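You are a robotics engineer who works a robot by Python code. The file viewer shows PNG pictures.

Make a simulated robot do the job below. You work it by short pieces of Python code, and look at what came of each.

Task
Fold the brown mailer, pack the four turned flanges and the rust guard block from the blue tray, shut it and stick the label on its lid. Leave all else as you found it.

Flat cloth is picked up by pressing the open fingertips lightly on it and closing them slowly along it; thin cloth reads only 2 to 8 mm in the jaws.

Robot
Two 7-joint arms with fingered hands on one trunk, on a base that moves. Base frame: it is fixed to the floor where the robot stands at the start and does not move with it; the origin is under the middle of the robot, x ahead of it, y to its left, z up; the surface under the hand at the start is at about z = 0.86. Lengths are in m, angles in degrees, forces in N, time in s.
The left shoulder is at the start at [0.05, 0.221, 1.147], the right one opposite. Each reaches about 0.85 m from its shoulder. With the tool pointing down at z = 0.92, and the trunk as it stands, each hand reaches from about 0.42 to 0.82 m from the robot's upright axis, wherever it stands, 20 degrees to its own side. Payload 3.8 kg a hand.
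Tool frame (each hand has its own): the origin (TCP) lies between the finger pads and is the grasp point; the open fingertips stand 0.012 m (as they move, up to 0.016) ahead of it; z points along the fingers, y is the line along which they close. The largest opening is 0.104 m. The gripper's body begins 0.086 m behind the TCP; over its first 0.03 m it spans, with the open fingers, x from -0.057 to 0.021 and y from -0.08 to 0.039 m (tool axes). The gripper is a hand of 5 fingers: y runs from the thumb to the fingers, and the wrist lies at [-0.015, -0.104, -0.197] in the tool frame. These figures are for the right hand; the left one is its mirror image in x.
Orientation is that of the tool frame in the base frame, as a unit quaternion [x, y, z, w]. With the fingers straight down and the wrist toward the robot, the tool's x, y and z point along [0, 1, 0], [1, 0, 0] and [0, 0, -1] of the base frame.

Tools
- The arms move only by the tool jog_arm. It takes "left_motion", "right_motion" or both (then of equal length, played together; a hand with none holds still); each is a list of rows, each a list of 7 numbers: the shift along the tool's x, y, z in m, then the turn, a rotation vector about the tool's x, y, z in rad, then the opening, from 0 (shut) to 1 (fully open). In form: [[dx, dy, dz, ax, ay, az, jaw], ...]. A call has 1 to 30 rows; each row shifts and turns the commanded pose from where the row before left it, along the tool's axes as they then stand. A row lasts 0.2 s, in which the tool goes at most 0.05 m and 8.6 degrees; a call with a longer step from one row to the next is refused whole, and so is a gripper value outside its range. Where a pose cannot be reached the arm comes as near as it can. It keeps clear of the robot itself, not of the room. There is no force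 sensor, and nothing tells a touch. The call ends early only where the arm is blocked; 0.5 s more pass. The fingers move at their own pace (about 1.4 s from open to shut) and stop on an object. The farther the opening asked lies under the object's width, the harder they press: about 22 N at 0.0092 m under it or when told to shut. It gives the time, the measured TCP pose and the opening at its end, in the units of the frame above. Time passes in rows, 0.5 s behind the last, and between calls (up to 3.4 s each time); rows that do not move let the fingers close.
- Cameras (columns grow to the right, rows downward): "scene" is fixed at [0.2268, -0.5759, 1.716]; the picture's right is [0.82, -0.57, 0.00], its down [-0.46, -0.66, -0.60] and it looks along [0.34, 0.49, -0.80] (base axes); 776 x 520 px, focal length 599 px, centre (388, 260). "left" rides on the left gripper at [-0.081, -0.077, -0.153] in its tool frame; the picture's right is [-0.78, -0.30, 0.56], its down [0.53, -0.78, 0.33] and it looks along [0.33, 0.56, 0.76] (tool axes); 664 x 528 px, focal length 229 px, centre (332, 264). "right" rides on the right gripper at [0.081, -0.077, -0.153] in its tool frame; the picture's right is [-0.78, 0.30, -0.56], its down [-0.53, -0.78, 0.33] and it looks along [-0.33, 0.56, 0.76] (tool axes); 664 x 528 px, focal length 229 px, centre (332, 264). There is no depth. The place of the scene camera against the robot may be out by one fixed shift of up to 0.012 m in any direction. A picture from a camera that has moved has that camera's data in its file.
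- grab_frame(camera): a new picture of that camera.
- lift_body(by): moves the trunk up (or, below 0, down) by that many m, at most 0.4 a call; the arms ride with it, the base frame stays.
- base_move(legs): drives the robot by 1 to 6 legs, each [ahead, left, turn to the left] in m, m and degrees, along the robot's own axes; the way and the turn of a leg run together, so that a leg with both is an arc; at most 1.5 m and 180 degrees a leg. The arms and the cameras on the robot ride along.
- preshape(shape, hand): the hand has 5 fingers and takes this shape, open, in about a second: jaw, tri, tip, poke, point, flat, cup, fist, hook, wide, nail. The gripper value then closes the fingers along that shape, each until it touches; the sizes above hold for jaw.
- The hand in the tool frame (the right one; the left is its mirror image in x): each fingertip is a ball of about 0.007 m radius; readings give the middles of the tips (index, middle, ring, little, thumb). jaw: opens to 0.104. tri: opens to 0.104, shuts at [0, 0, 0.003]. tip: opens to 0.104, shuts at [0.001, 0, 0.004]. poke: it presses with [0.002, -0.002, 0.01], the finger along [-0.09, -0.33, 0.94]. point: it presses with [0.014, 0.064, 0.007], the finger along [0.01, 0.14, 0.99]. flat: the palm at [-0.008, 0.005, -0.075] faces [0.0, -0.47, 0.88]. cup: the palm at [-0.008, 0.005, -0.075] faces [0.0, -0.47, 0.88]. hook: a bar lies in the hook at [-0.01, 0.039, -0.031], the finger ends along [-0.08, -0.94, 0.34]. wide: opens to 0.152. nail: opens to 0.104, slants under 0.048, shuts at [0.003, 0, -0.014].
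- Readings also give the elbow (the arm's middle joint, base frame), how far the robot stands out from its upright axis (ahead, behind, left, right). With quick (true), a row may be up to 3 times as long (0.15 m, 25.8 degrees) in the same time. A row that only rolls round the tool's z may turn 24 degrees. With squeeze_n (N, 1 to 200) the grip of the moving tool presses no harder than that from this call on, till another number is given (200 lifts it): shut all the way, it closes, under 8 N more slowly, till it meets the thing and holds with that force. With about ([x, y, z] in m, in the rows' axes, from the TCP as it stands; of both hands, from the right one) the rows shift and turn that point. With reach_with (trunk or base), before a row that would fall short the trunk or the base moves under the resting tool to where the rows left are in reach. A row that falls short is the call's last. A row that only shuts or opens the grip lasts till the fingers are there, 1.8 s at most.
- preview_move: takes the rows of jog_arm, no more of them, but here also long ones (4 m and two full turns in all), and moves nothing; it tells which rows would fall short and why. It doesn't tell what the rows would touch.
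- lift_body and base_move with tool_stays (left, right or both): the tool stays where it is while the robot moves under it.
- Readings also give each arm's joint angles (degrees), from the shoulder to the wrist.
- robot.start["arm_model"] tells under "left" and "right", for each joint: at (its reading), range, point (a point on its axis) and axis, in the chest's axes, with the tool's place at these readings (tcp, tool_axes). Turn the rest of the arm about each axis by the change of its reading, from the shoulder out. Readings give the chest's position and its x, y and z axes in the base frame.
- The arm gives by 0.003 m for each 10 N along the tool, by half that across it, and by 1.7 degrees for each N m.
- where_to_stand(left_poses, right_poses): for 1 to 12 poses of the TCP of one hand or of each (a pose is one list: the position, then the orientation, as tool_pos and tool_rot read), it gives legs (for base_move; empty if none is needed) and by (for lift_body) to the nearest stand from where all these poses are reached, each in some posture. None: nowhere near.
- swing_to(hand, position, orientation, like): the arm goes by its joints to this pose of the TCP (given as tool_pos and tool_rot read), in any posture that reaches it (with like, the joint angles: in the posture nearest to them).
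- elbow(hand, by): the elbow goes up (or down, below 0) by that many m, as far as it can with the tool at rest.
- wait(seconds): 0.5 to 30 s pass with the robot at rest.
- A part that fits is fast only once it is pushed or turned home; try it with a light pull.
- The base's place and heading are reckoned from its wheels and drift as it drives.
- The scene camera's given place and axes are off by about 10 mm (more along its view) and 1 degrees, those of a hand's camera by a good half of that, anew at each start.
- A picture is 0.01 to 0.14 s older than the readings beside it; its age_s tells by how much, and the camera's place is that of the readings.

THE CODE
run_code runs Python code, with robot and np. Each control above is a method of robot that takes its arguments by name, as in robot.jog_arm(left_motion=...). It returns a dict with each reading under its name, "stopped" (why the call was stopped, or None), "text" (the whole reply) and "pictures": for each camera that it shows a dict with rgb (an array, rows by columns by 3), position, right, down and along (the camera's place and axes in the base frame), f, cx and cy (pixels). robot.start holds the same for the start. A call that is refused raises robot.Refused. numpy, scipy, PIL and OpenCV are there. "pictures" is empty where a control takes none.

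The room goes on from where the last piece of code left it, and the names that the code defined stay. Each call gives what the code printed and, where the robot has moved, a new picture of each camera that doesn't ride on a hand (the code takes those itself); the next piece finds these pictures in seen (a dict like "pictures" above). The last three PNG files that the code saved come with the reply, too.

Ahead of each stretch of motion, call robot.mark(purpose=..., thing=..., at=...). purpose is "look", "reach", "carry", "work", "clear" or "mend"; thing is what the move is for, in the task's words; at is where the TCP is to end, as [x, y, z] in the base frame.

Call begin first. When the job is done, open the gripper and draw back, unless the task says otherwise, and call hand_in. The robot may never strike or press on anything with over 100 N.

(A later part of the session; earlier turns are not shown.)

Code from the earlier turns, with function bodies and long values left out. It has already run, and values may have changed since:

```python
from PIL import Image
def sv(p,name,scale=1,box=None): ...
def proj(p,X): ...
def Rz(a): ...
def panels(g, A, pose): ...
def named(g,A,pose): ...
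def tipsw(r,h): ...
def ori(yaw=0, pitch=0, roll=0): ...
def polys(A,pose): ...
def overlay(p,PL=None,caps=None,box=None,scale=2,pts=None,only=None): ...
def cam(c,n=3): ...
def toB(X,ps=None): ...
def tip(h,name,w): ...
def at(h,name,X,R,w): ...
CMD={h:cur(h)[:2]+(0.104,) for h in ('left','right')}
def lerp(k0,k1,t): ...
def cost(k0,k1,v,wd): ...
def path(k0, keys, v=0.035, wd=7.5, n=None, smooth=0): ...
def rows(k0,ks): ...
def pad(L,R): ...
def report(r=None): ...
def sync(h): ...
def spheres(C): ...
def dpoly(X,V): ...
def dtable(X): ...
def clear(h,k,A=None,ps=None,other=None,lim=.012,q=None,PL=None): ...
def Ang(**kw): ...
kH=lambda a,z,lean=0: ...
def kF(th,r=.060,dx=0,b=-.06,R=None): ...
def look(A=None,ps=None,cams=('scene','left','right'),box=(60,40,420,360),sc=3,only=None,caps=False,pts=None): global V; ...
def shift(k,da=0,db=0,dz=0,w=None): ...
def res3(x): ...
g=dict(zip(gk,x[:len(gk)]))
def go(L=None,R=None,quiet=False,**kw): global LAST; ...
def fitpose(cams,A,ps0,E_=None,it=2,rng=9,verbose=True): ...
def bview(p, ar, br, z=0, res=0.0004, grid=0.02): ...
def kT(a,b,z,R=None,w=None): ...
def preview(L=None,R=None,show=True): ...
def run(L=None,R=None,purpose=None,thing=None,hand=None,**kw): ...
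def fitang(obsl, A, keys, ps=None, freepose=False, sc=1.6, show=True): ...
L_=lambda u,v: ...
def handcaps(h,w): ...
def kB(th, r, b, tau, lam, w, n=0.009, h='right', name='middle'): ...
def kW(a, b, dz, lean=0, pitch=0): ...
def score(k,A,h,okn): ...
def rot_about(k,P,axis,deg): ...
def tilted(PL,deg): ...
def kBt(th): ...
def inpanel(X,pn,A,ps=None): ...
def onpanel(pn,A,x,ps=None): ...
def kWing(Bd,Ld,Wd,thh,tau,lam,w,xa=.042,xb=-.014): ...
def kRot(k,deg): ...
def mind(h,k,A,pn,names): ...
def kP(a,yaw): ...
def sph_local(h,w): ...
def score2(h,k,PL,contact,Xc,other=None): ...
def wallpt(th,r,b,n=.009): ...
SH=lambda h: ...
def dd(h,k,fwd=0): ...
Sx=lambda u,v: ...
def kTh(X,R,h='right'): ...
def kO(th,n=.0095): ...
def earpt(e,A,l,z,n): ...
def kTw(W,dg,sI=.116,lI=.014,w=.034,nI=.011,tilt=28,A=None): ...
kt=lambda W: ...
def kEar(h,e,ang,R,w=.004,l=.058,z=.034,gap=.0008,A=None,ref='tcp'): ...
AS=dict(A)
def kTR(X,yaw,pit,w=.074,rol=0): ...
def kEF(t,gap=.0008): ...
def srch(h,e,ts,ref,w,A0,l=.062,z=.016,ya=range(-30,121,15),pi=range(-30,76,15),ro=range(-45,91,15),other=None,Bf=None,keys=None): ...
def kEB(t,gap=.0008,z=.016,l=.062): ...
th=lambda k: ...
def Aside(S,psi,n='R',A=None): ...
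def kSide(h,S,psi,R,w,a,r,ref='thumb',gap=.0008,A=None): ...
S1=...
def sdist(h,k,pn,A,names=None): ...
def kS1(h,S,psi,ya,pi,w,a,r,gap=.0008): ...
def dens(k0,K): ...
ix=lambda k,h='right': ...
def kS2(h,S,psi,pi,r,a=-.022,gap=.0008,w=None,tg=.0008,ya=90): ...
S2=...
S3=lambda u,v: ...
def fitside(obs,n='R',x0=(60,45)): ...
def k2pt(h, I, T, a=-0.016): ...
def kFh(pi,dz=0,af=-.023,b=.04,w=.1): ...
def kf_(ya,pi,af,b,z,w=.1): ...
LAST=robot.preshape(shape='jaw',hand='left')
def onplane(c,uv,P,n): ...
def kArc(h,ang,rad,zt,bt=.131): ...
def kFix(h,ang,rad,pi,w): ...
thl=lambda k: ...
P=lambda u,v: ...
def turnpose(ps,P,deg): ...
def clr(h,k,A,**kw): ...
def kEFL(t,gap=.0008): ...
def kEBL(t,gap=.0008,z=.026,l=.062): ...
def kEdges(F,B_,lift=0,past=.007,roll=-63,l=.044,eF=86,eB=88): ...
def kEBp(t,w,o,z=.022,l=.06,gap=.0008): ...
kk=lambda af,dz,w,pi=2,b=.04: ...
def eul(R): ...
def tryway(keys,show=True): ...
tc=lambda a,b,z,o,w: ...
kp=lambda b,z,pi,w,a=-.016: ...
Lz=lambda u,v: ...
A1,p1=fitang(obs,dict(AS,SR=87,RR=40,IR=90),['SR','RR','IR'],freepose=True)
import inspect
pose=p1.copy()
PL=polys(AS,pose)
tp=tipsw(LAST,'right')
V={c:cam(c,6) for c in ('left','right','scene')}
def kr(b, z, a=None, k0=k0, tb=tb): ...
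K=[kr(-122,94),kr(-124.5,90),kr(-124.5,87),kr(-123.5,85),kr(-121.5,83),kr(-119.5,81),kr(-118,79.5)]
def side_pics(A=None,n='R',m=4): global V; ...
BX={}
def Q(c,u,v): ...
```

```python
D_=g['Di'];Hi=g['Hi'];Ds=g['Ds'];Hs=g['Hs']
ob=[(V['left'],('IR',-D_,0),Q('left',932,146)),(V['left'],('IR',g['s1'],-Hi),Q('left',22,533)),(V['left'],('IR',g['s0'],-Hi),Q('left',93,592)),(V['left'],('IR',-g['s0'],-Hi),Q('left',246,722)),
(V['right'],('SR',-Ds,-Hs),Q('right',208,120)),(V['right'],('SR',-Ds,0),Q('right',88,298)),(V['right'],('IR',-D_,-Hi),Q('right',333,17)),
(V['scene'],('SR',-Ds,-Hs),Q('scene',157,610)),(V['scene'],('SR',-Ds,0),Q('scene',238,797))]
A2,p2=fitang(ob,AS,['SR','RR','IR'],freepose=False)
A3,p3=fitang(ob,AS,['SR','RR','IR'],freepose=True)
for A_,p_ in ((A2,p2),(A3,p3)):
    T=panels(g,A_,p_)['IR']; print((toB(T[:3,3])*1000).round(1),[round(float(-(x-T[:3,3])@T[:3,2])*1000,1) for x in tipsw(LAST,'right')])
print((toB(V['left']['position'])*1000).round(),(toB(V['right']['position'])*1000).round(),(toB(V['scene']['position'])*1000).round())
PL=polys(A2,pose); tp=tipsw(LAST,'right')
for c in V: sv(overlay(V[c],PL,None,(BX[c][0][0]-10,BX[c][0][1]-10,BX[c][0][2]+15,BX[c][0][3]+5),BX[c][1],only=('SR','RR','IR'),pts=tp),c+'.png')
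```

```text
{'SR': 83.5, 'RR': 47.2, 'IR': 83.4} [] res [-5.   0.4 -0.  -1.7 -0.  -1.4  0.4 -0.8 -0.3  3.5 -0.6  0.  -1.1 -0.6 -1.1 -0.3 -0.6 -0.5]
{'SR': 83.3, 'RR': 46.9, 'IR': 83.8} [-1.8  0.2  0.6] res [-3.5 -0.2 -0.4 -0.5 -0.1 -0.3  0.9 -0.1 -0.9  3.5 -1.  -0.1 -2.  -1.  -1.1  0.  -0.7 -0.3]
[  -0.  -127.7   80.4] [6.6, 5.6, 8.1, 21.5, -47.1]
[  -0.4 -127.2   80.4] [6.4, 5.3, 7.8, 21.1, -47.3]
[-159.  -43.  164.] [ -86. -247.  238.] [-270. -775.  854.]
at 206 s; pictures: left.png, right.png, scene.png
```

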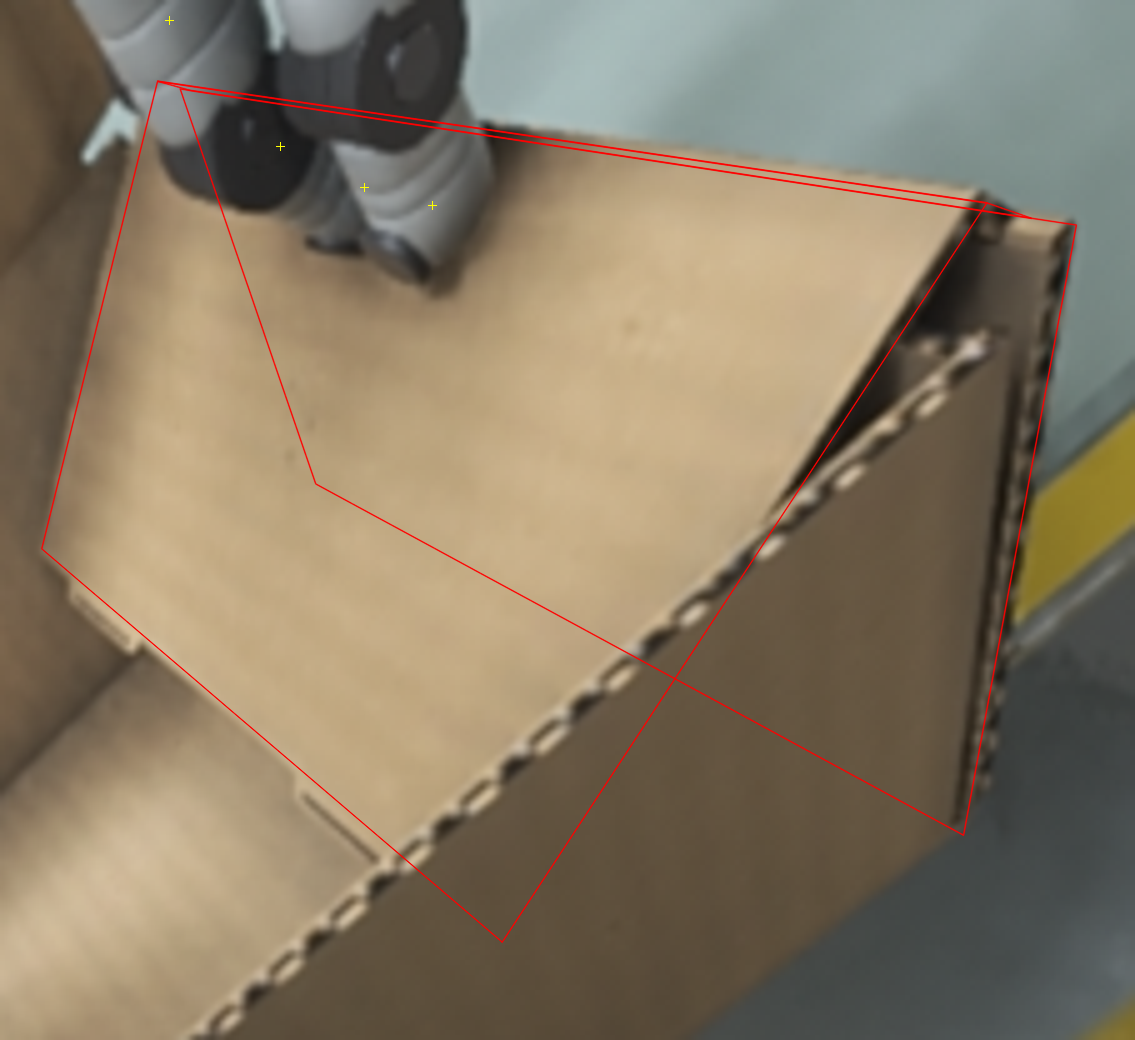

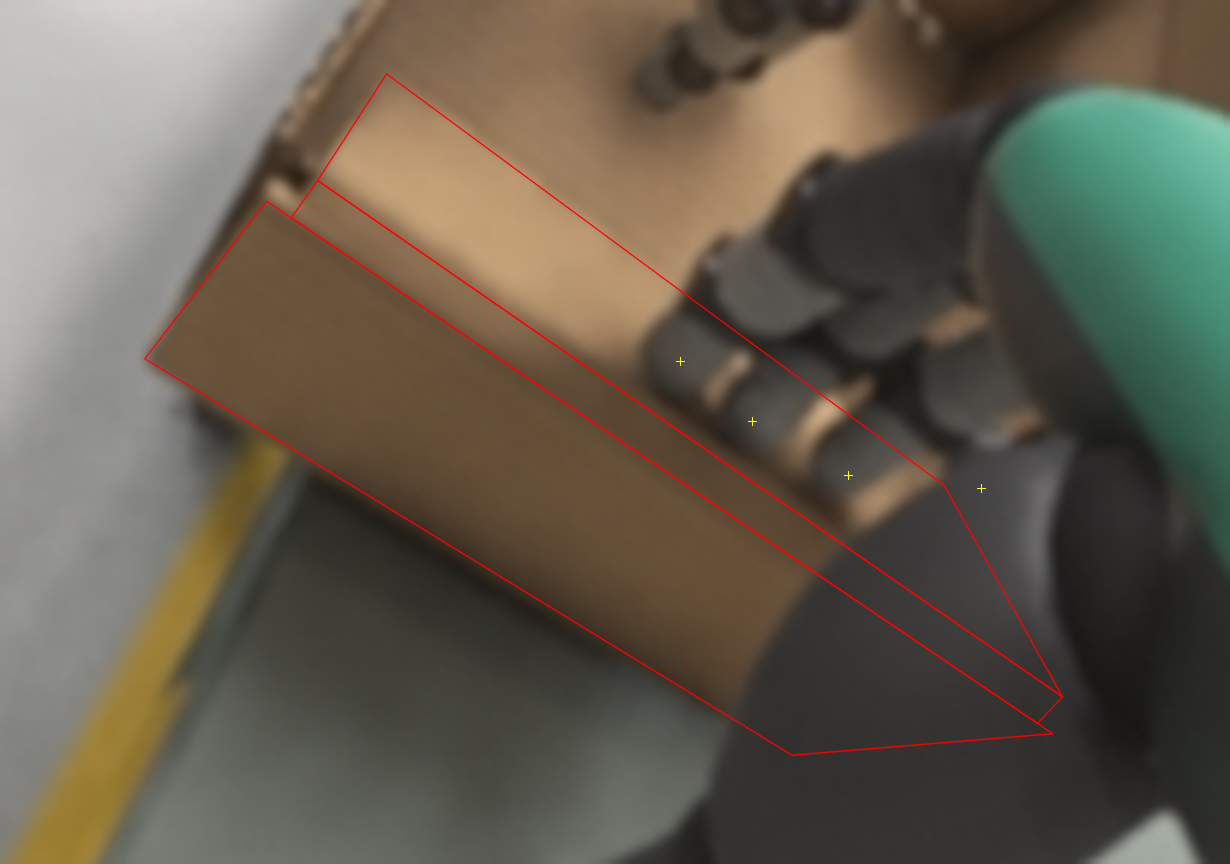

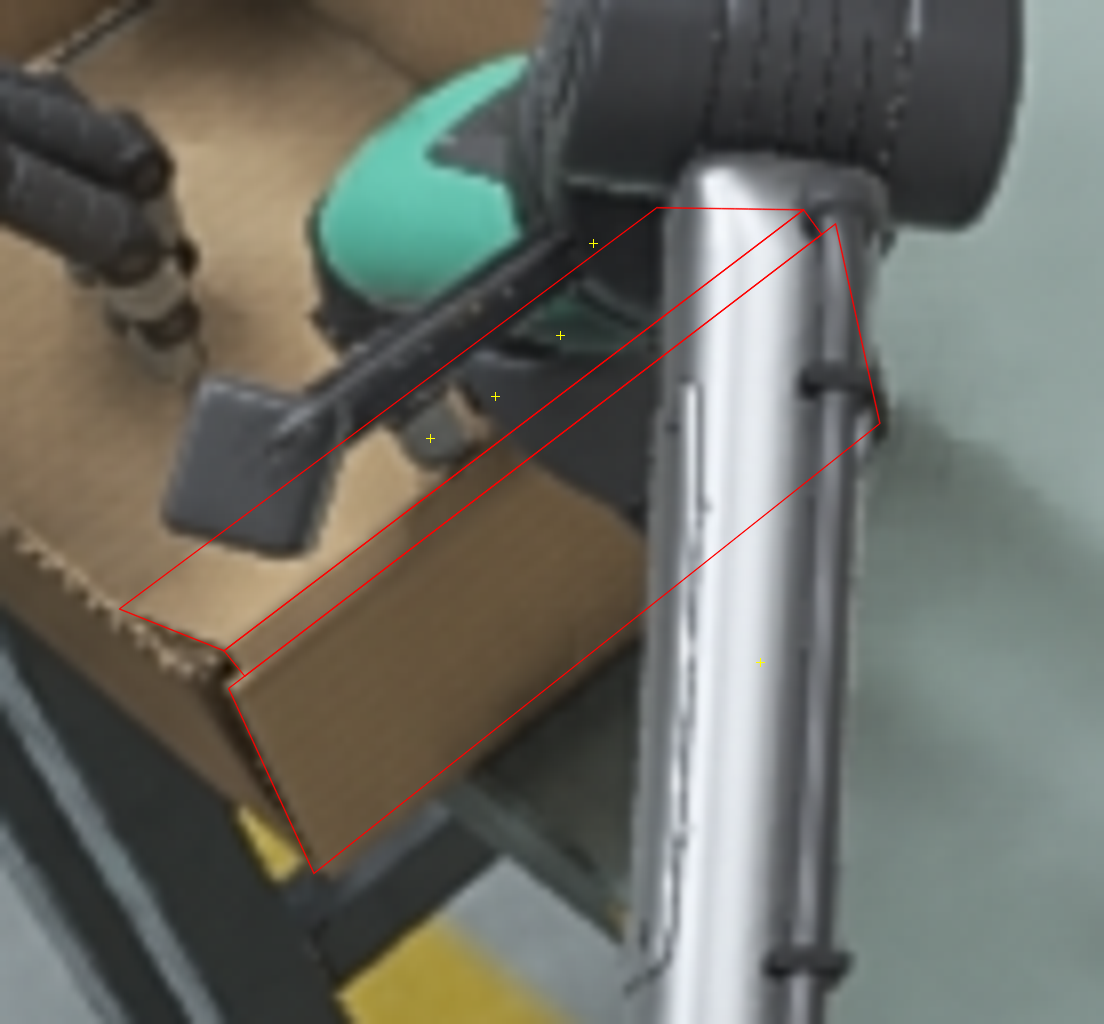

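```python
K=[kr(-121,86),kr(-126,89),kr(-129.8,88),kr(-129.8,84),kr(-129.5,81.5),kr(-127,80),kr(-124,78.5),kr(-121,77),kr(-119.5,75.5)]
run(R=K,purpose='mend',thing='right wall of the brown mailer')
side_pics(dict(AS,SR=90,RR=80,IR=82))
```

```text
left tcp [-57.1  23.2  10.4] err [-0.8 -1.6  4.9] rot [ 0.  -1.2  0. ] w 0.0743 q [  74   50 -113  135   12  -73   95]
right tcp [ -10.6 -167.1   86.4] err [-0.7  0.3  6.5] rot [ 1.2 -0.4  0.4] w 0.0778 q [ 26  41 -28 115  78 -84 -46]
t 207.7 stopped None chest z 1.2496
tips [[-16.3, -119.2, 83.9], [0.4, -121.5, 84.3], [17.8, -120.2, 86.7], [32.2, -119.6, 102.4], [-10.5, -215.6, 82.6]]
left (331, 41, 533, 229) 5
right (233, 203, 412, 333) 6
scene (139, 197, 252, 310) 8
at 208 s; pictures: scene, left.png, right.png, scene.png
```

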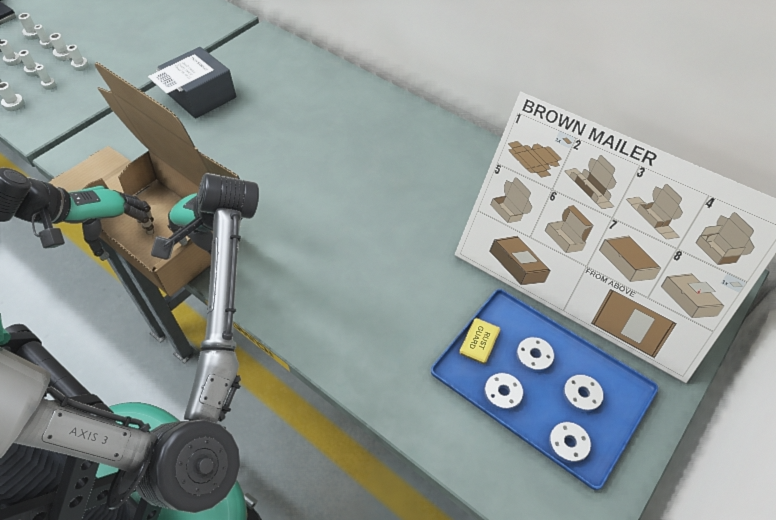

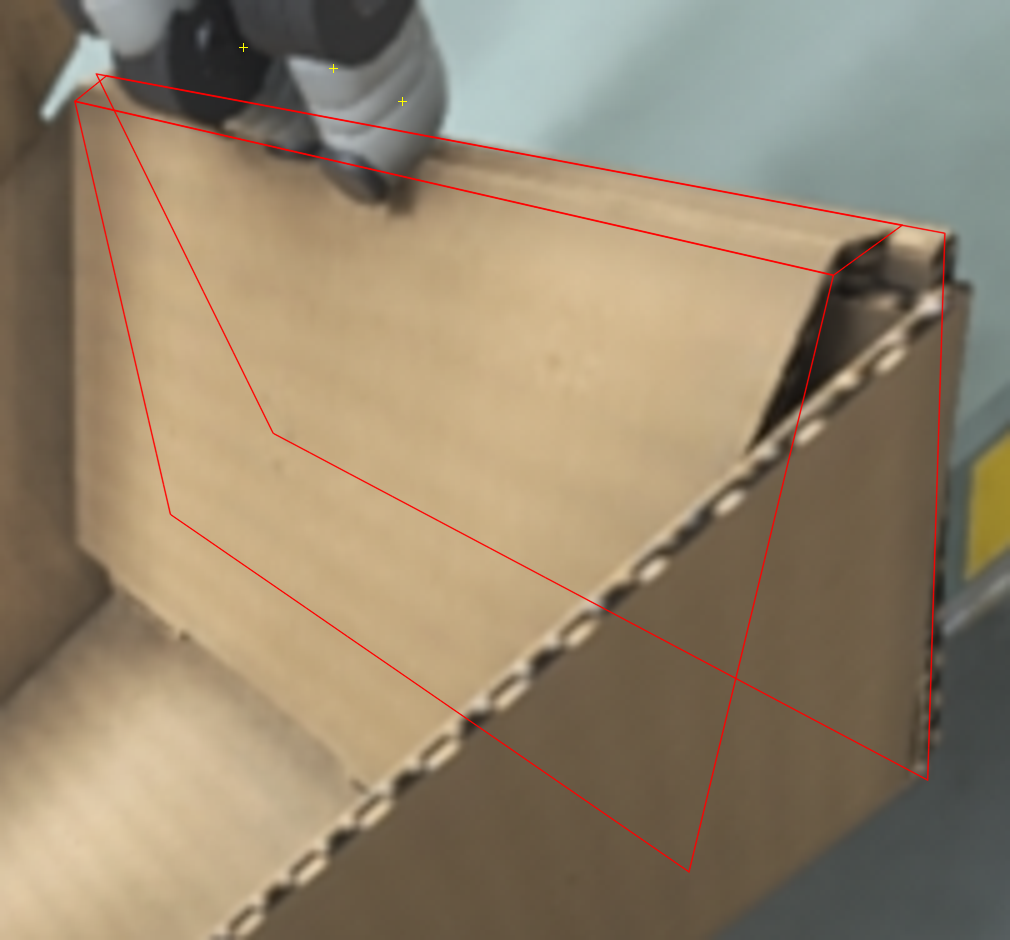

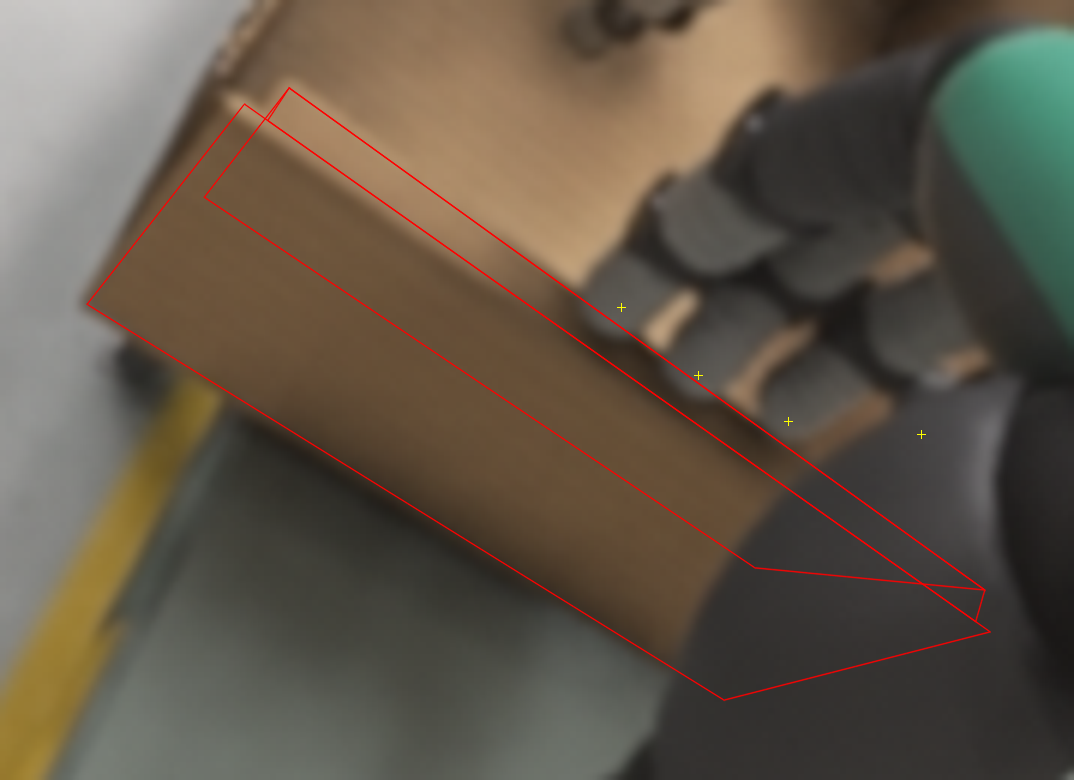

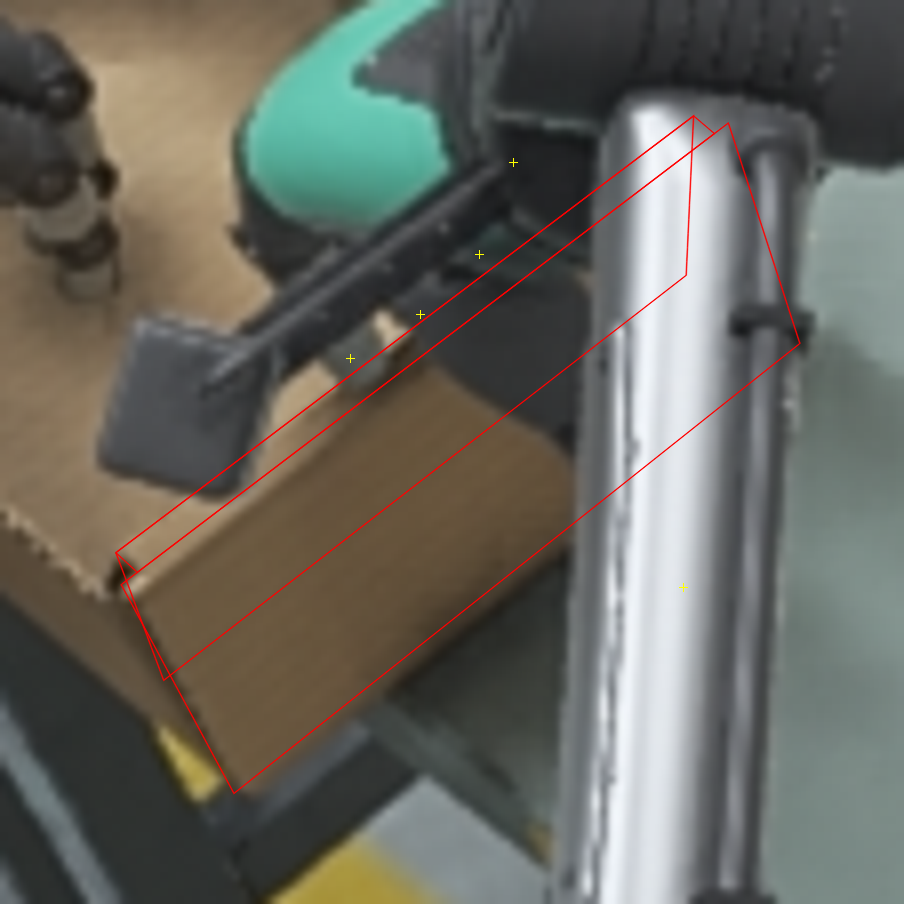

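```python
K=[kr(-118,74.5),kr(-116.5,73),kr(-115.5,71.5)]
run(R=K,purpose='work',thing='right wall of the brown mailer')
side_pics(dict(AS,SR=90,RR=85,IR=82))
```

```text
left tcp [-56.6  22.9  11.4] err [-0.3 -2.   5.9] rot [ 0.1 -1.3  0.1] w 0.0702 q [  74   50 -113  135   12  -73   95]
right tcp [  -9.9 -162.3   85.5] err [-0.1  1.1  9.6] rot [ 1.7 -0.5  0.5] w 0.0772 q [ 26  40 -28 114  77 -84 -46]
t 208.9 stopped None chest z 1.2506
tips [[-15.7, -114.4, 83.4], [1.5, -119.0, 83.0], [18.4, -115.3, 86.2], [32.8, -114.8, 101.9], [-9.7, -210.8, 81.3]]
left (333, 46, 531, 228) 6
right (230, 204, 411, 335) 6
scene (139, 197, 252, 310) 8
at 209 s; pictures: scene, left.png, right.png, scene.png
```

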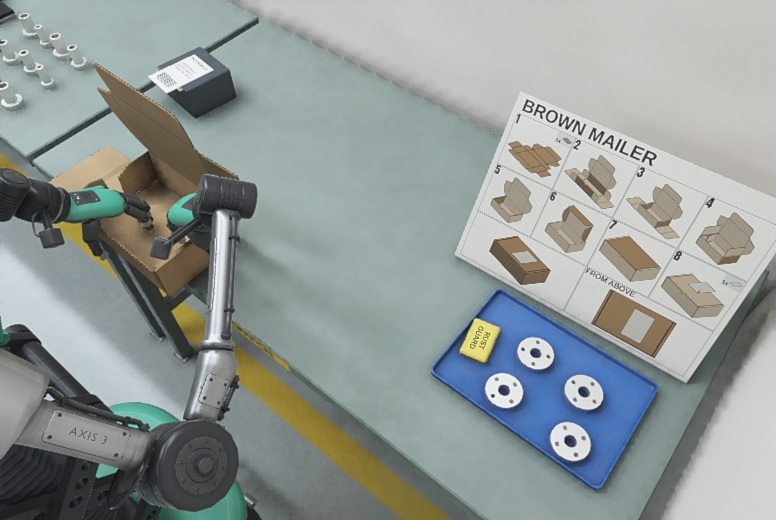

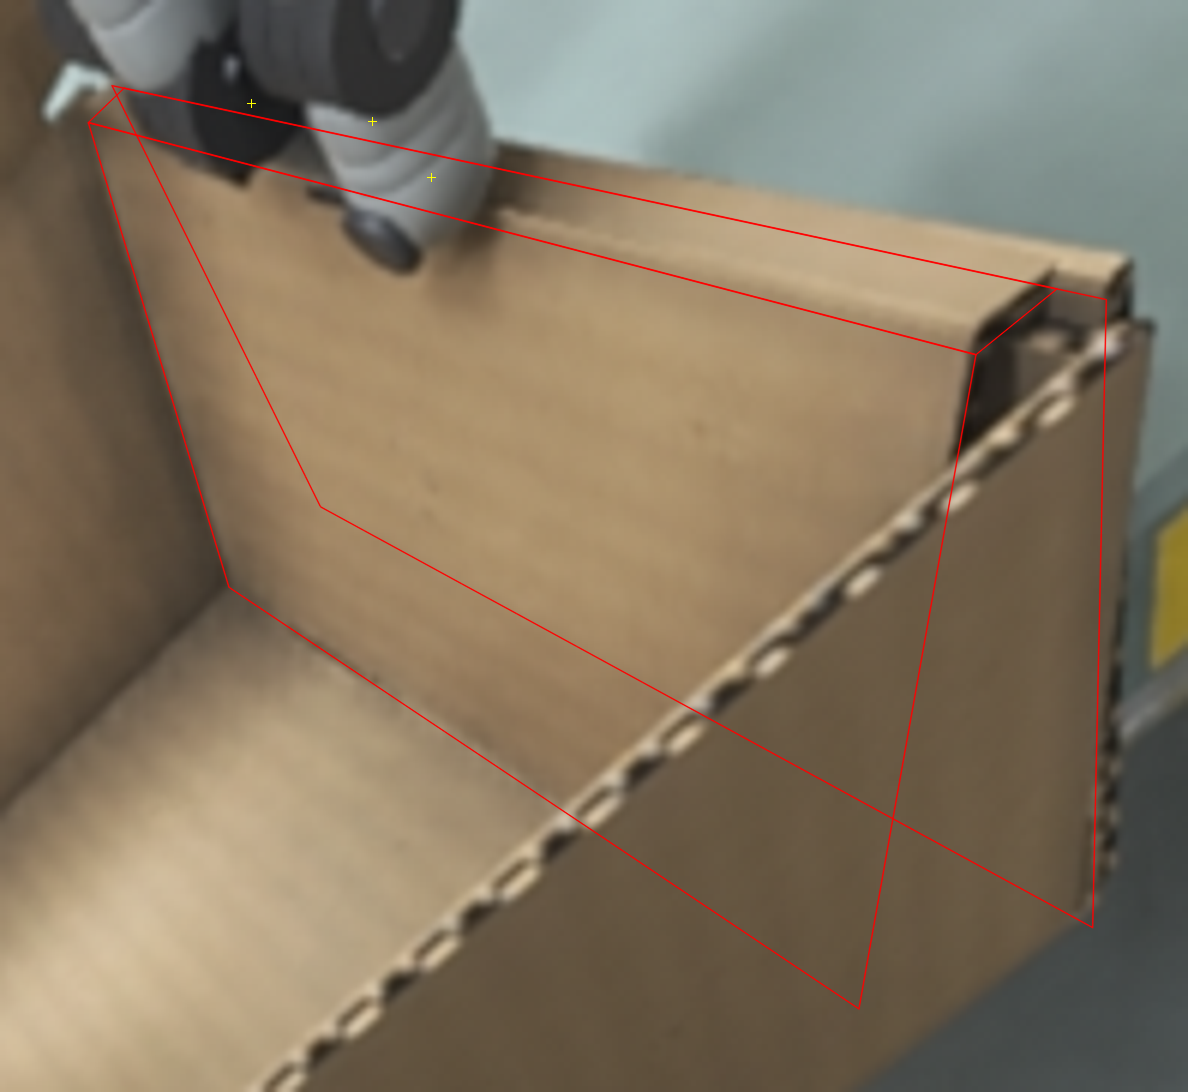

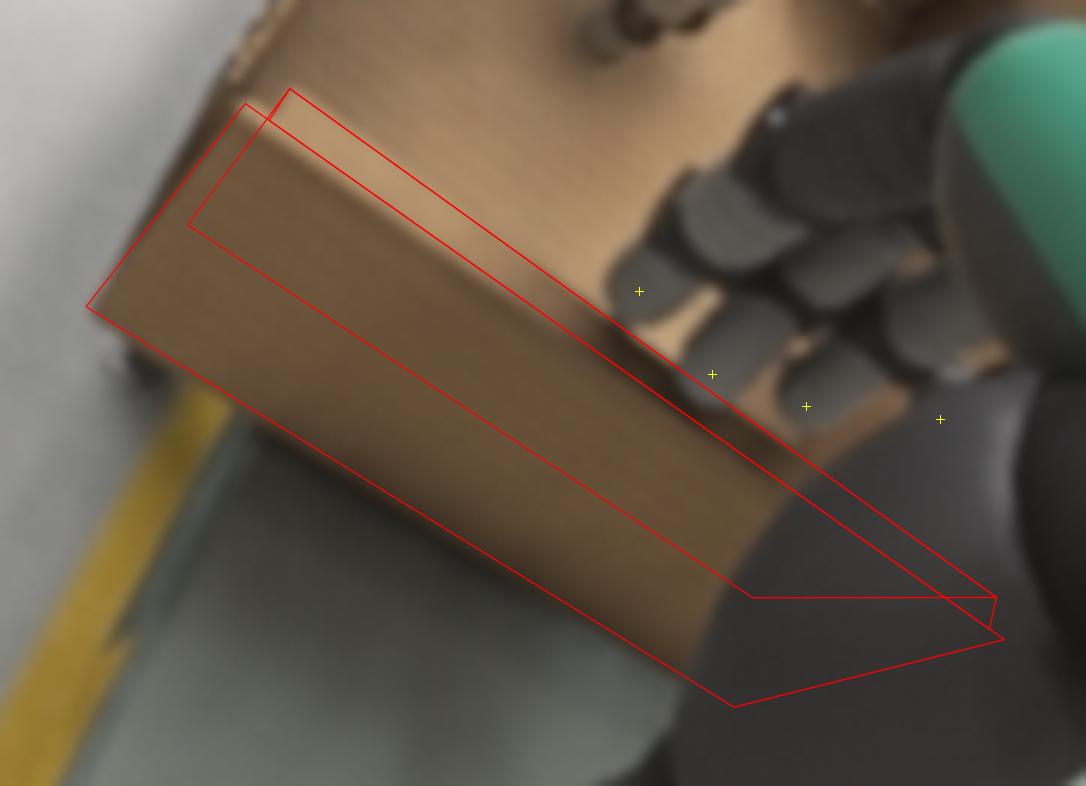

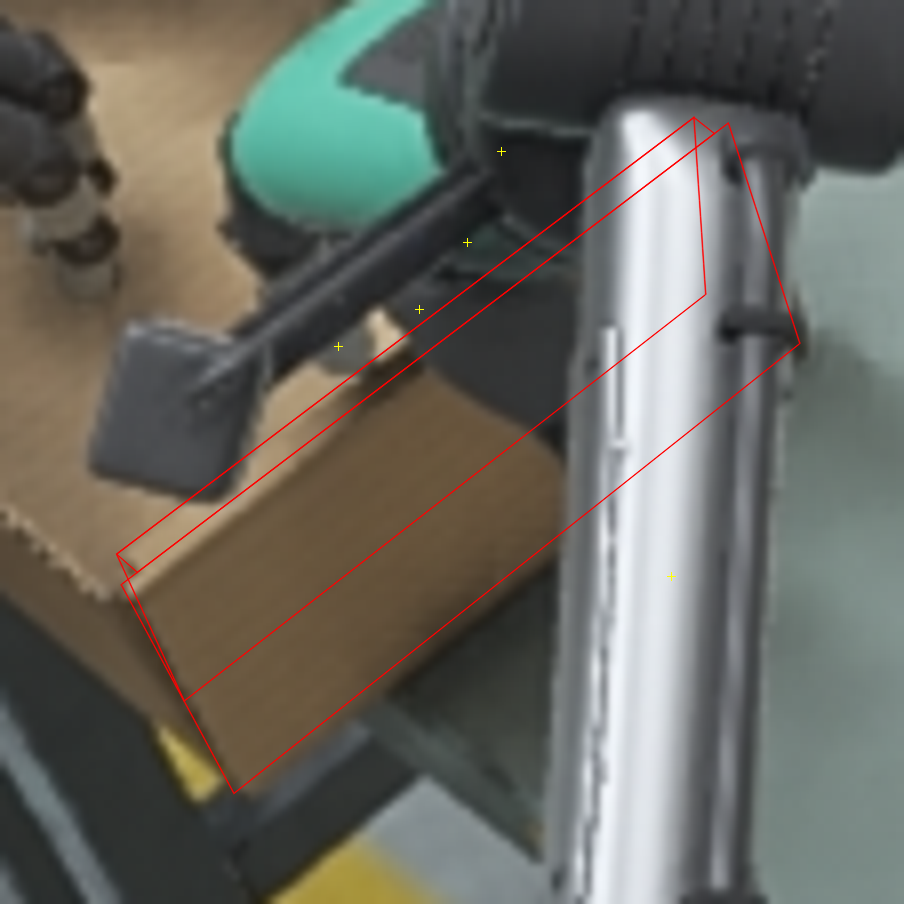

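```python
K=[kr(-115.5,70),kr(-115.5,68.5)]
run(R=K,purpose='work',thing='right wall of the brown mailer')
side_pics(dict(AS,SR=90,RR=85,IR=82))
zz=Image.fromarray(V['left']['rgb']).crop((350,120,450,200)).resize((1000,800),Image.BICUBIC); zz.save('z.png')
```

```text
left tcp [-54.8  24.1   9.2] err [ 1.5 -0.7  3.7] rot [ 0.  -1.2  0. ] w 0.0734 q [  74   50 -113  135   12  -73   95]
right tcp [  -9.3 -161.2   73. ] err [0.6 2.2 0.1] rot [0.4 0.3 0.3] w 0.0842 q [ 26  40 -30 114  76 -83 -46]
t 209.8 stopped None chest z 1.2495
tips [[-15.5, -111.8, 68.8], [4.4, -106.7, 69.2], [19.2, -112.2, 73.3], [33.8, -113.6, 87.8], [-9.4, -209.8, 69.9]]
left (334, 43, 537, 226) 5
right (235, 198, 422, 334) 6
scene (139, 197, 252, 310) 8
at 210 s; pictures: scene, right.png, scene.png, z.png
```

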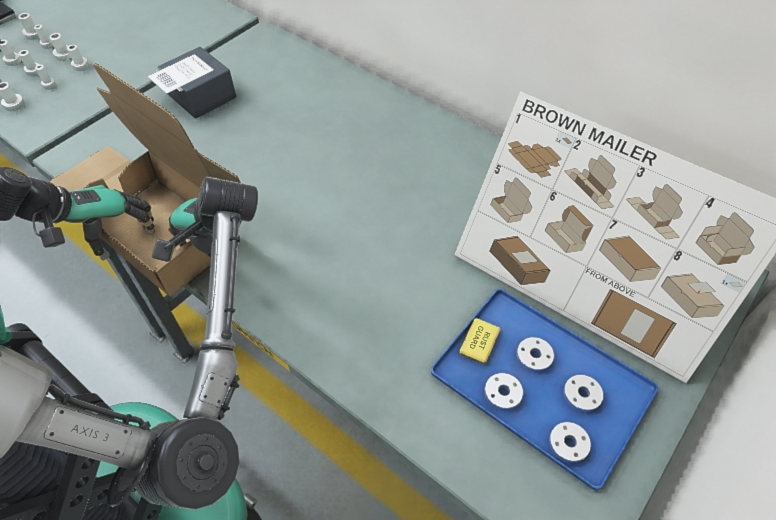

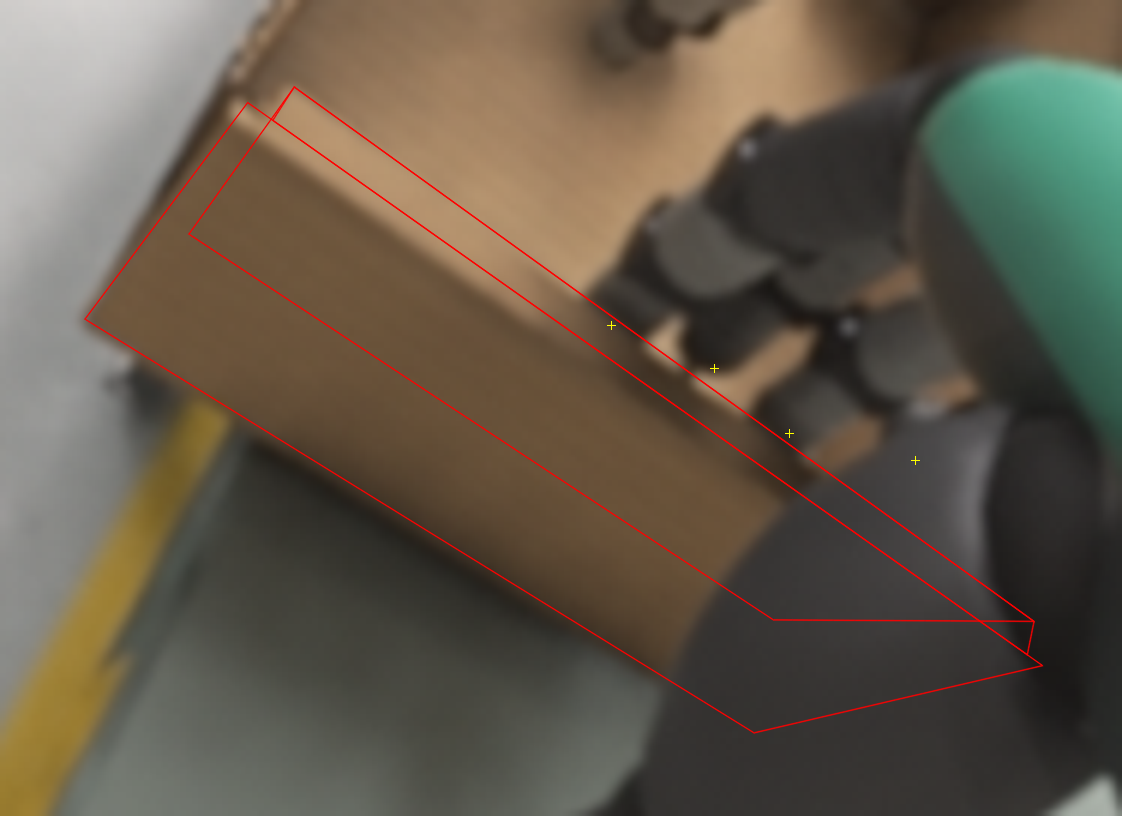

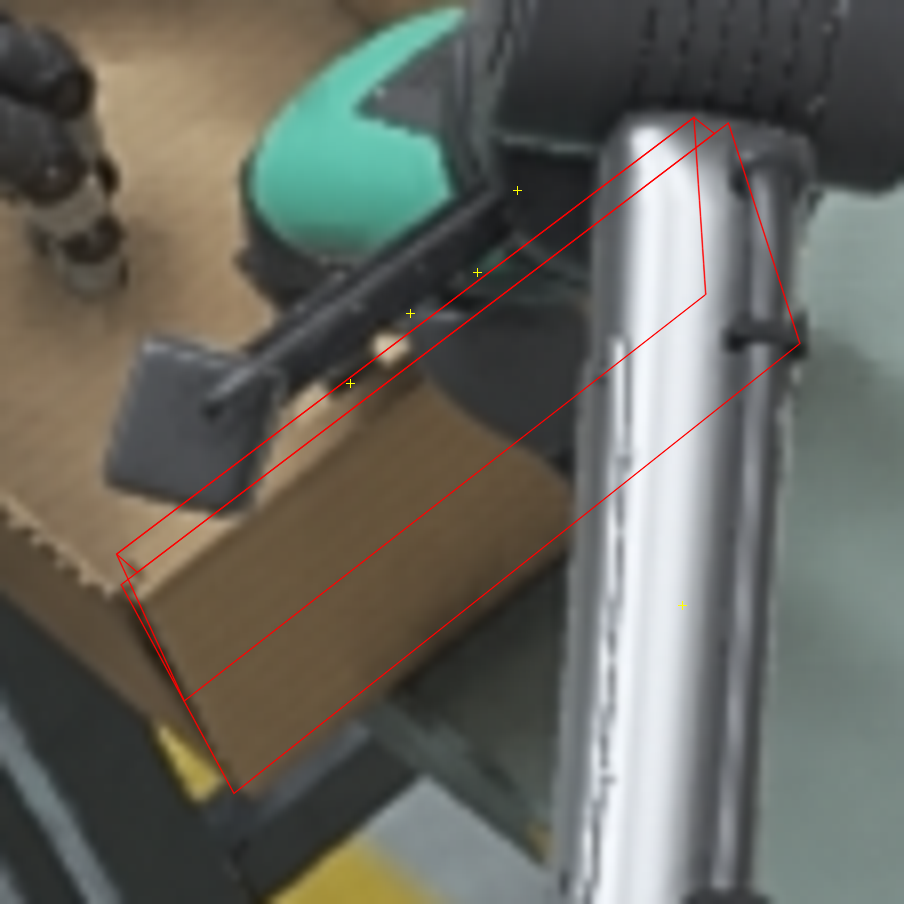

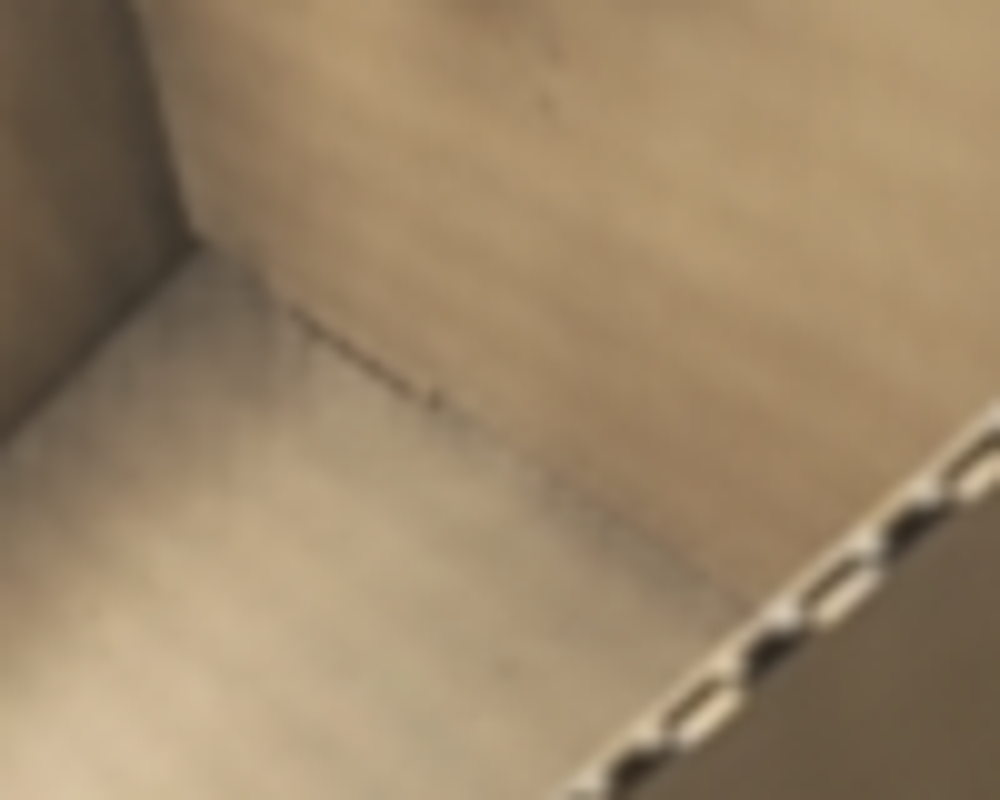

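View left.png

```text
The path left.png is not an absolute path, it should start with `/`. Maybe you meant /left.png?
```

```python
sv(overlay(V['left'],polys(dict(AS,SR=88,RR=80,IR=86),pose),None,(320,30,560,240),5,only=('SR','RR','IR','base'),pts=tipsw(LAST,'right')),'left.png')
print(LAST['right_fingertips'])
```

```text
[[0.0065, 0.0493, 0.0046], [-0.0134, 0.0546, 0.0041], [-0.0282, 0.0492, -0.0001], [-0.0427, 0.048, -0.0147], [-0.0002, -0.0486, 0.0028]]
at 210 s; pictures: left.png
```

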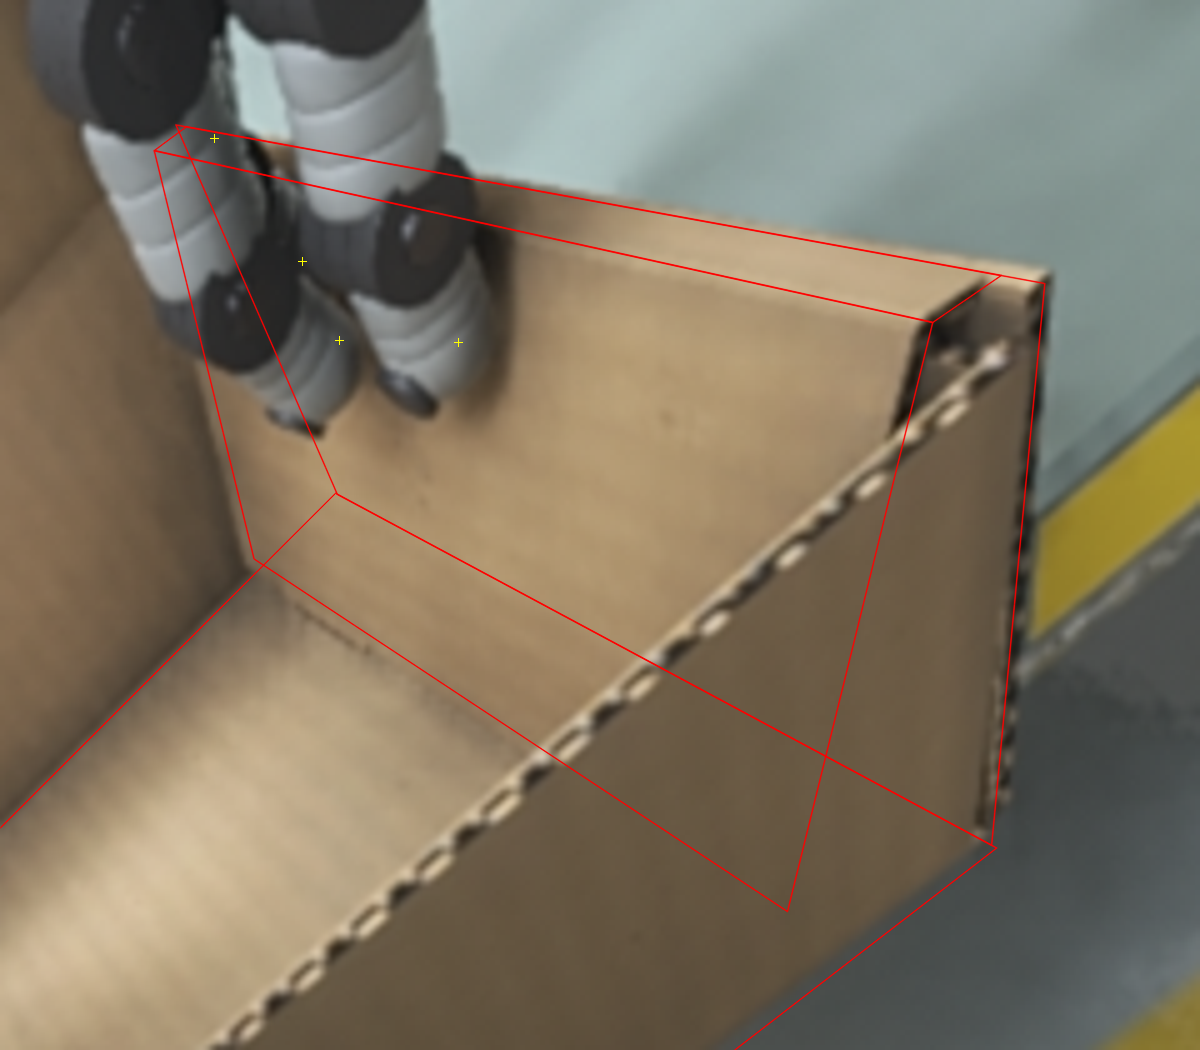

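```python
Ah=dict(AS,SR=90,RR=90,IR=90); An=dict(AS,SR=88,RR=82,IR=85)
for z in (.026,.031,.036,.042):
    for pi in (-10,-5,0,5,10):
        k=kp(-.120,z,pi,.0085,-.01)
        X,r,nm=sph_local('right',k[2]); X=toB(X@k[1].T+k[0])
        # clearance of non-tip parts to the double wall (slab b in [-124.2,-115.7], z<77)
        db=np.maximum(np.abs(X[:,1]+.120)-.0043,0); dz=np.maximum(X[:,2]-.077,0); d=np.hypot(db,dz)-r
        m=X[:,2]>z+.012; j=np.where(m)[0][d[m].argmin()]
        print(z,pi,round(d[j]*1000,1),nm[j],(X[j]*1000).round(),end=' | ')
    print()
```

```text
0.026 -10 -6.4 thumb0 [ -10. -132.   83.] | 0.026 -5 -2.7 thumb0 [ -10. -137.   82.] | 0.026 0 -0.8 thumb1 [ -10. -134.   41.] | 0.026 5 -1.5 little3 [  33. -110.   43.] | 0.026 10 -3.1 little3 [  33. -112.   44.] | 
0.031 -10 -3.6 thumb1 [ -10. -131.   48.] | 0.031 -5 -2.2 thumb1 [ -10. -133.   47.] | 0.031 0 -0.8 thumb1 [ -10. -134.   46.] | 0.031 5 -1.5 little3 [  33. -110.   48.] | 0.031 10 -3.1 little3 [  33. -112.   49.] | 
0.036 -10 -3.6 thumb1 [ -10. -131.   53.] | 0.036 -5 -2.2 thumb1 [ -10. -133.   52.] | 0.036 0 -0.8 thumb1 [ -10. -134.   51.] | 0.036 5 -1.5 little3 [  33. -110.   53.] | 0.036 10 -3.1 little3 [  33. -112.   54.] | 
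0.042 -10 -3.6 thumb1 [ -10. -131.   59.] | 0.042 -5 -2.2 thumb1 [ -10. -133.   58.] | 0.042 0 -0.8 thumb1 [ -10. -134.   57.] | 0.042 5 -1.5 little3 [  33. -110.   59.] | 0.042 10 -3.1 little3 [  33. -112.   60.] |
at 210 s; pictures: none, as the robot has not moved
```

```python
K=[kp(-.152,.066,0,.074,-.01),kp(-.141,.054,1,.062,-.01),kp(-.130,.041,2,.050,-.01),kp(-.122,.031,2,.040,-.01),kp(-.120,.028,2,.030,-.01),kp(-.120,.028,2,.020,-.01),kp(-.120,.028,2,.011,-.01),kp(-.120,.028,2,.004,-.01),kp(-.120,.028,2,.004,-.01)]
run(R=K,purpose='work',thing='right wall of the brown mailer',squeeze_n=16)
side_pics(Ah)
sv(overlay(V['left'],None,None,(320,30,560,240),5),'left.png')
```

```text
left tcp [-55.5  23.3   9.8] err [ 0.8 -1.5  4.3] rot [ 0.1 -1.3  0. ] w 0.0688 q [  74   50 -113  135   12  -73   95]
right tcp [  -9.  -122.8   26.8] err [ 1.  -2.8 -1.2] rot [-0.4  0.1  0. ] w 0.015 q [ 24  34 -35 109  70 -78 -48]
t 212.9 stopped None chest z 1.2507
tips [[-14.4, -112.7, 24.0], [2.0, -111.0, 24.8], [18.7, -111.9, 27.6], [33.5, -111.5, 39.1], [-9.5, -132.4, 25.9]]
left (333, 45, 533, 214) 6
right (229, 200, 467, 362) 5
scene (139, 197, 252, 310) 8
at 213 s; pictures: scene, right.png, scene.png, left.png
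```

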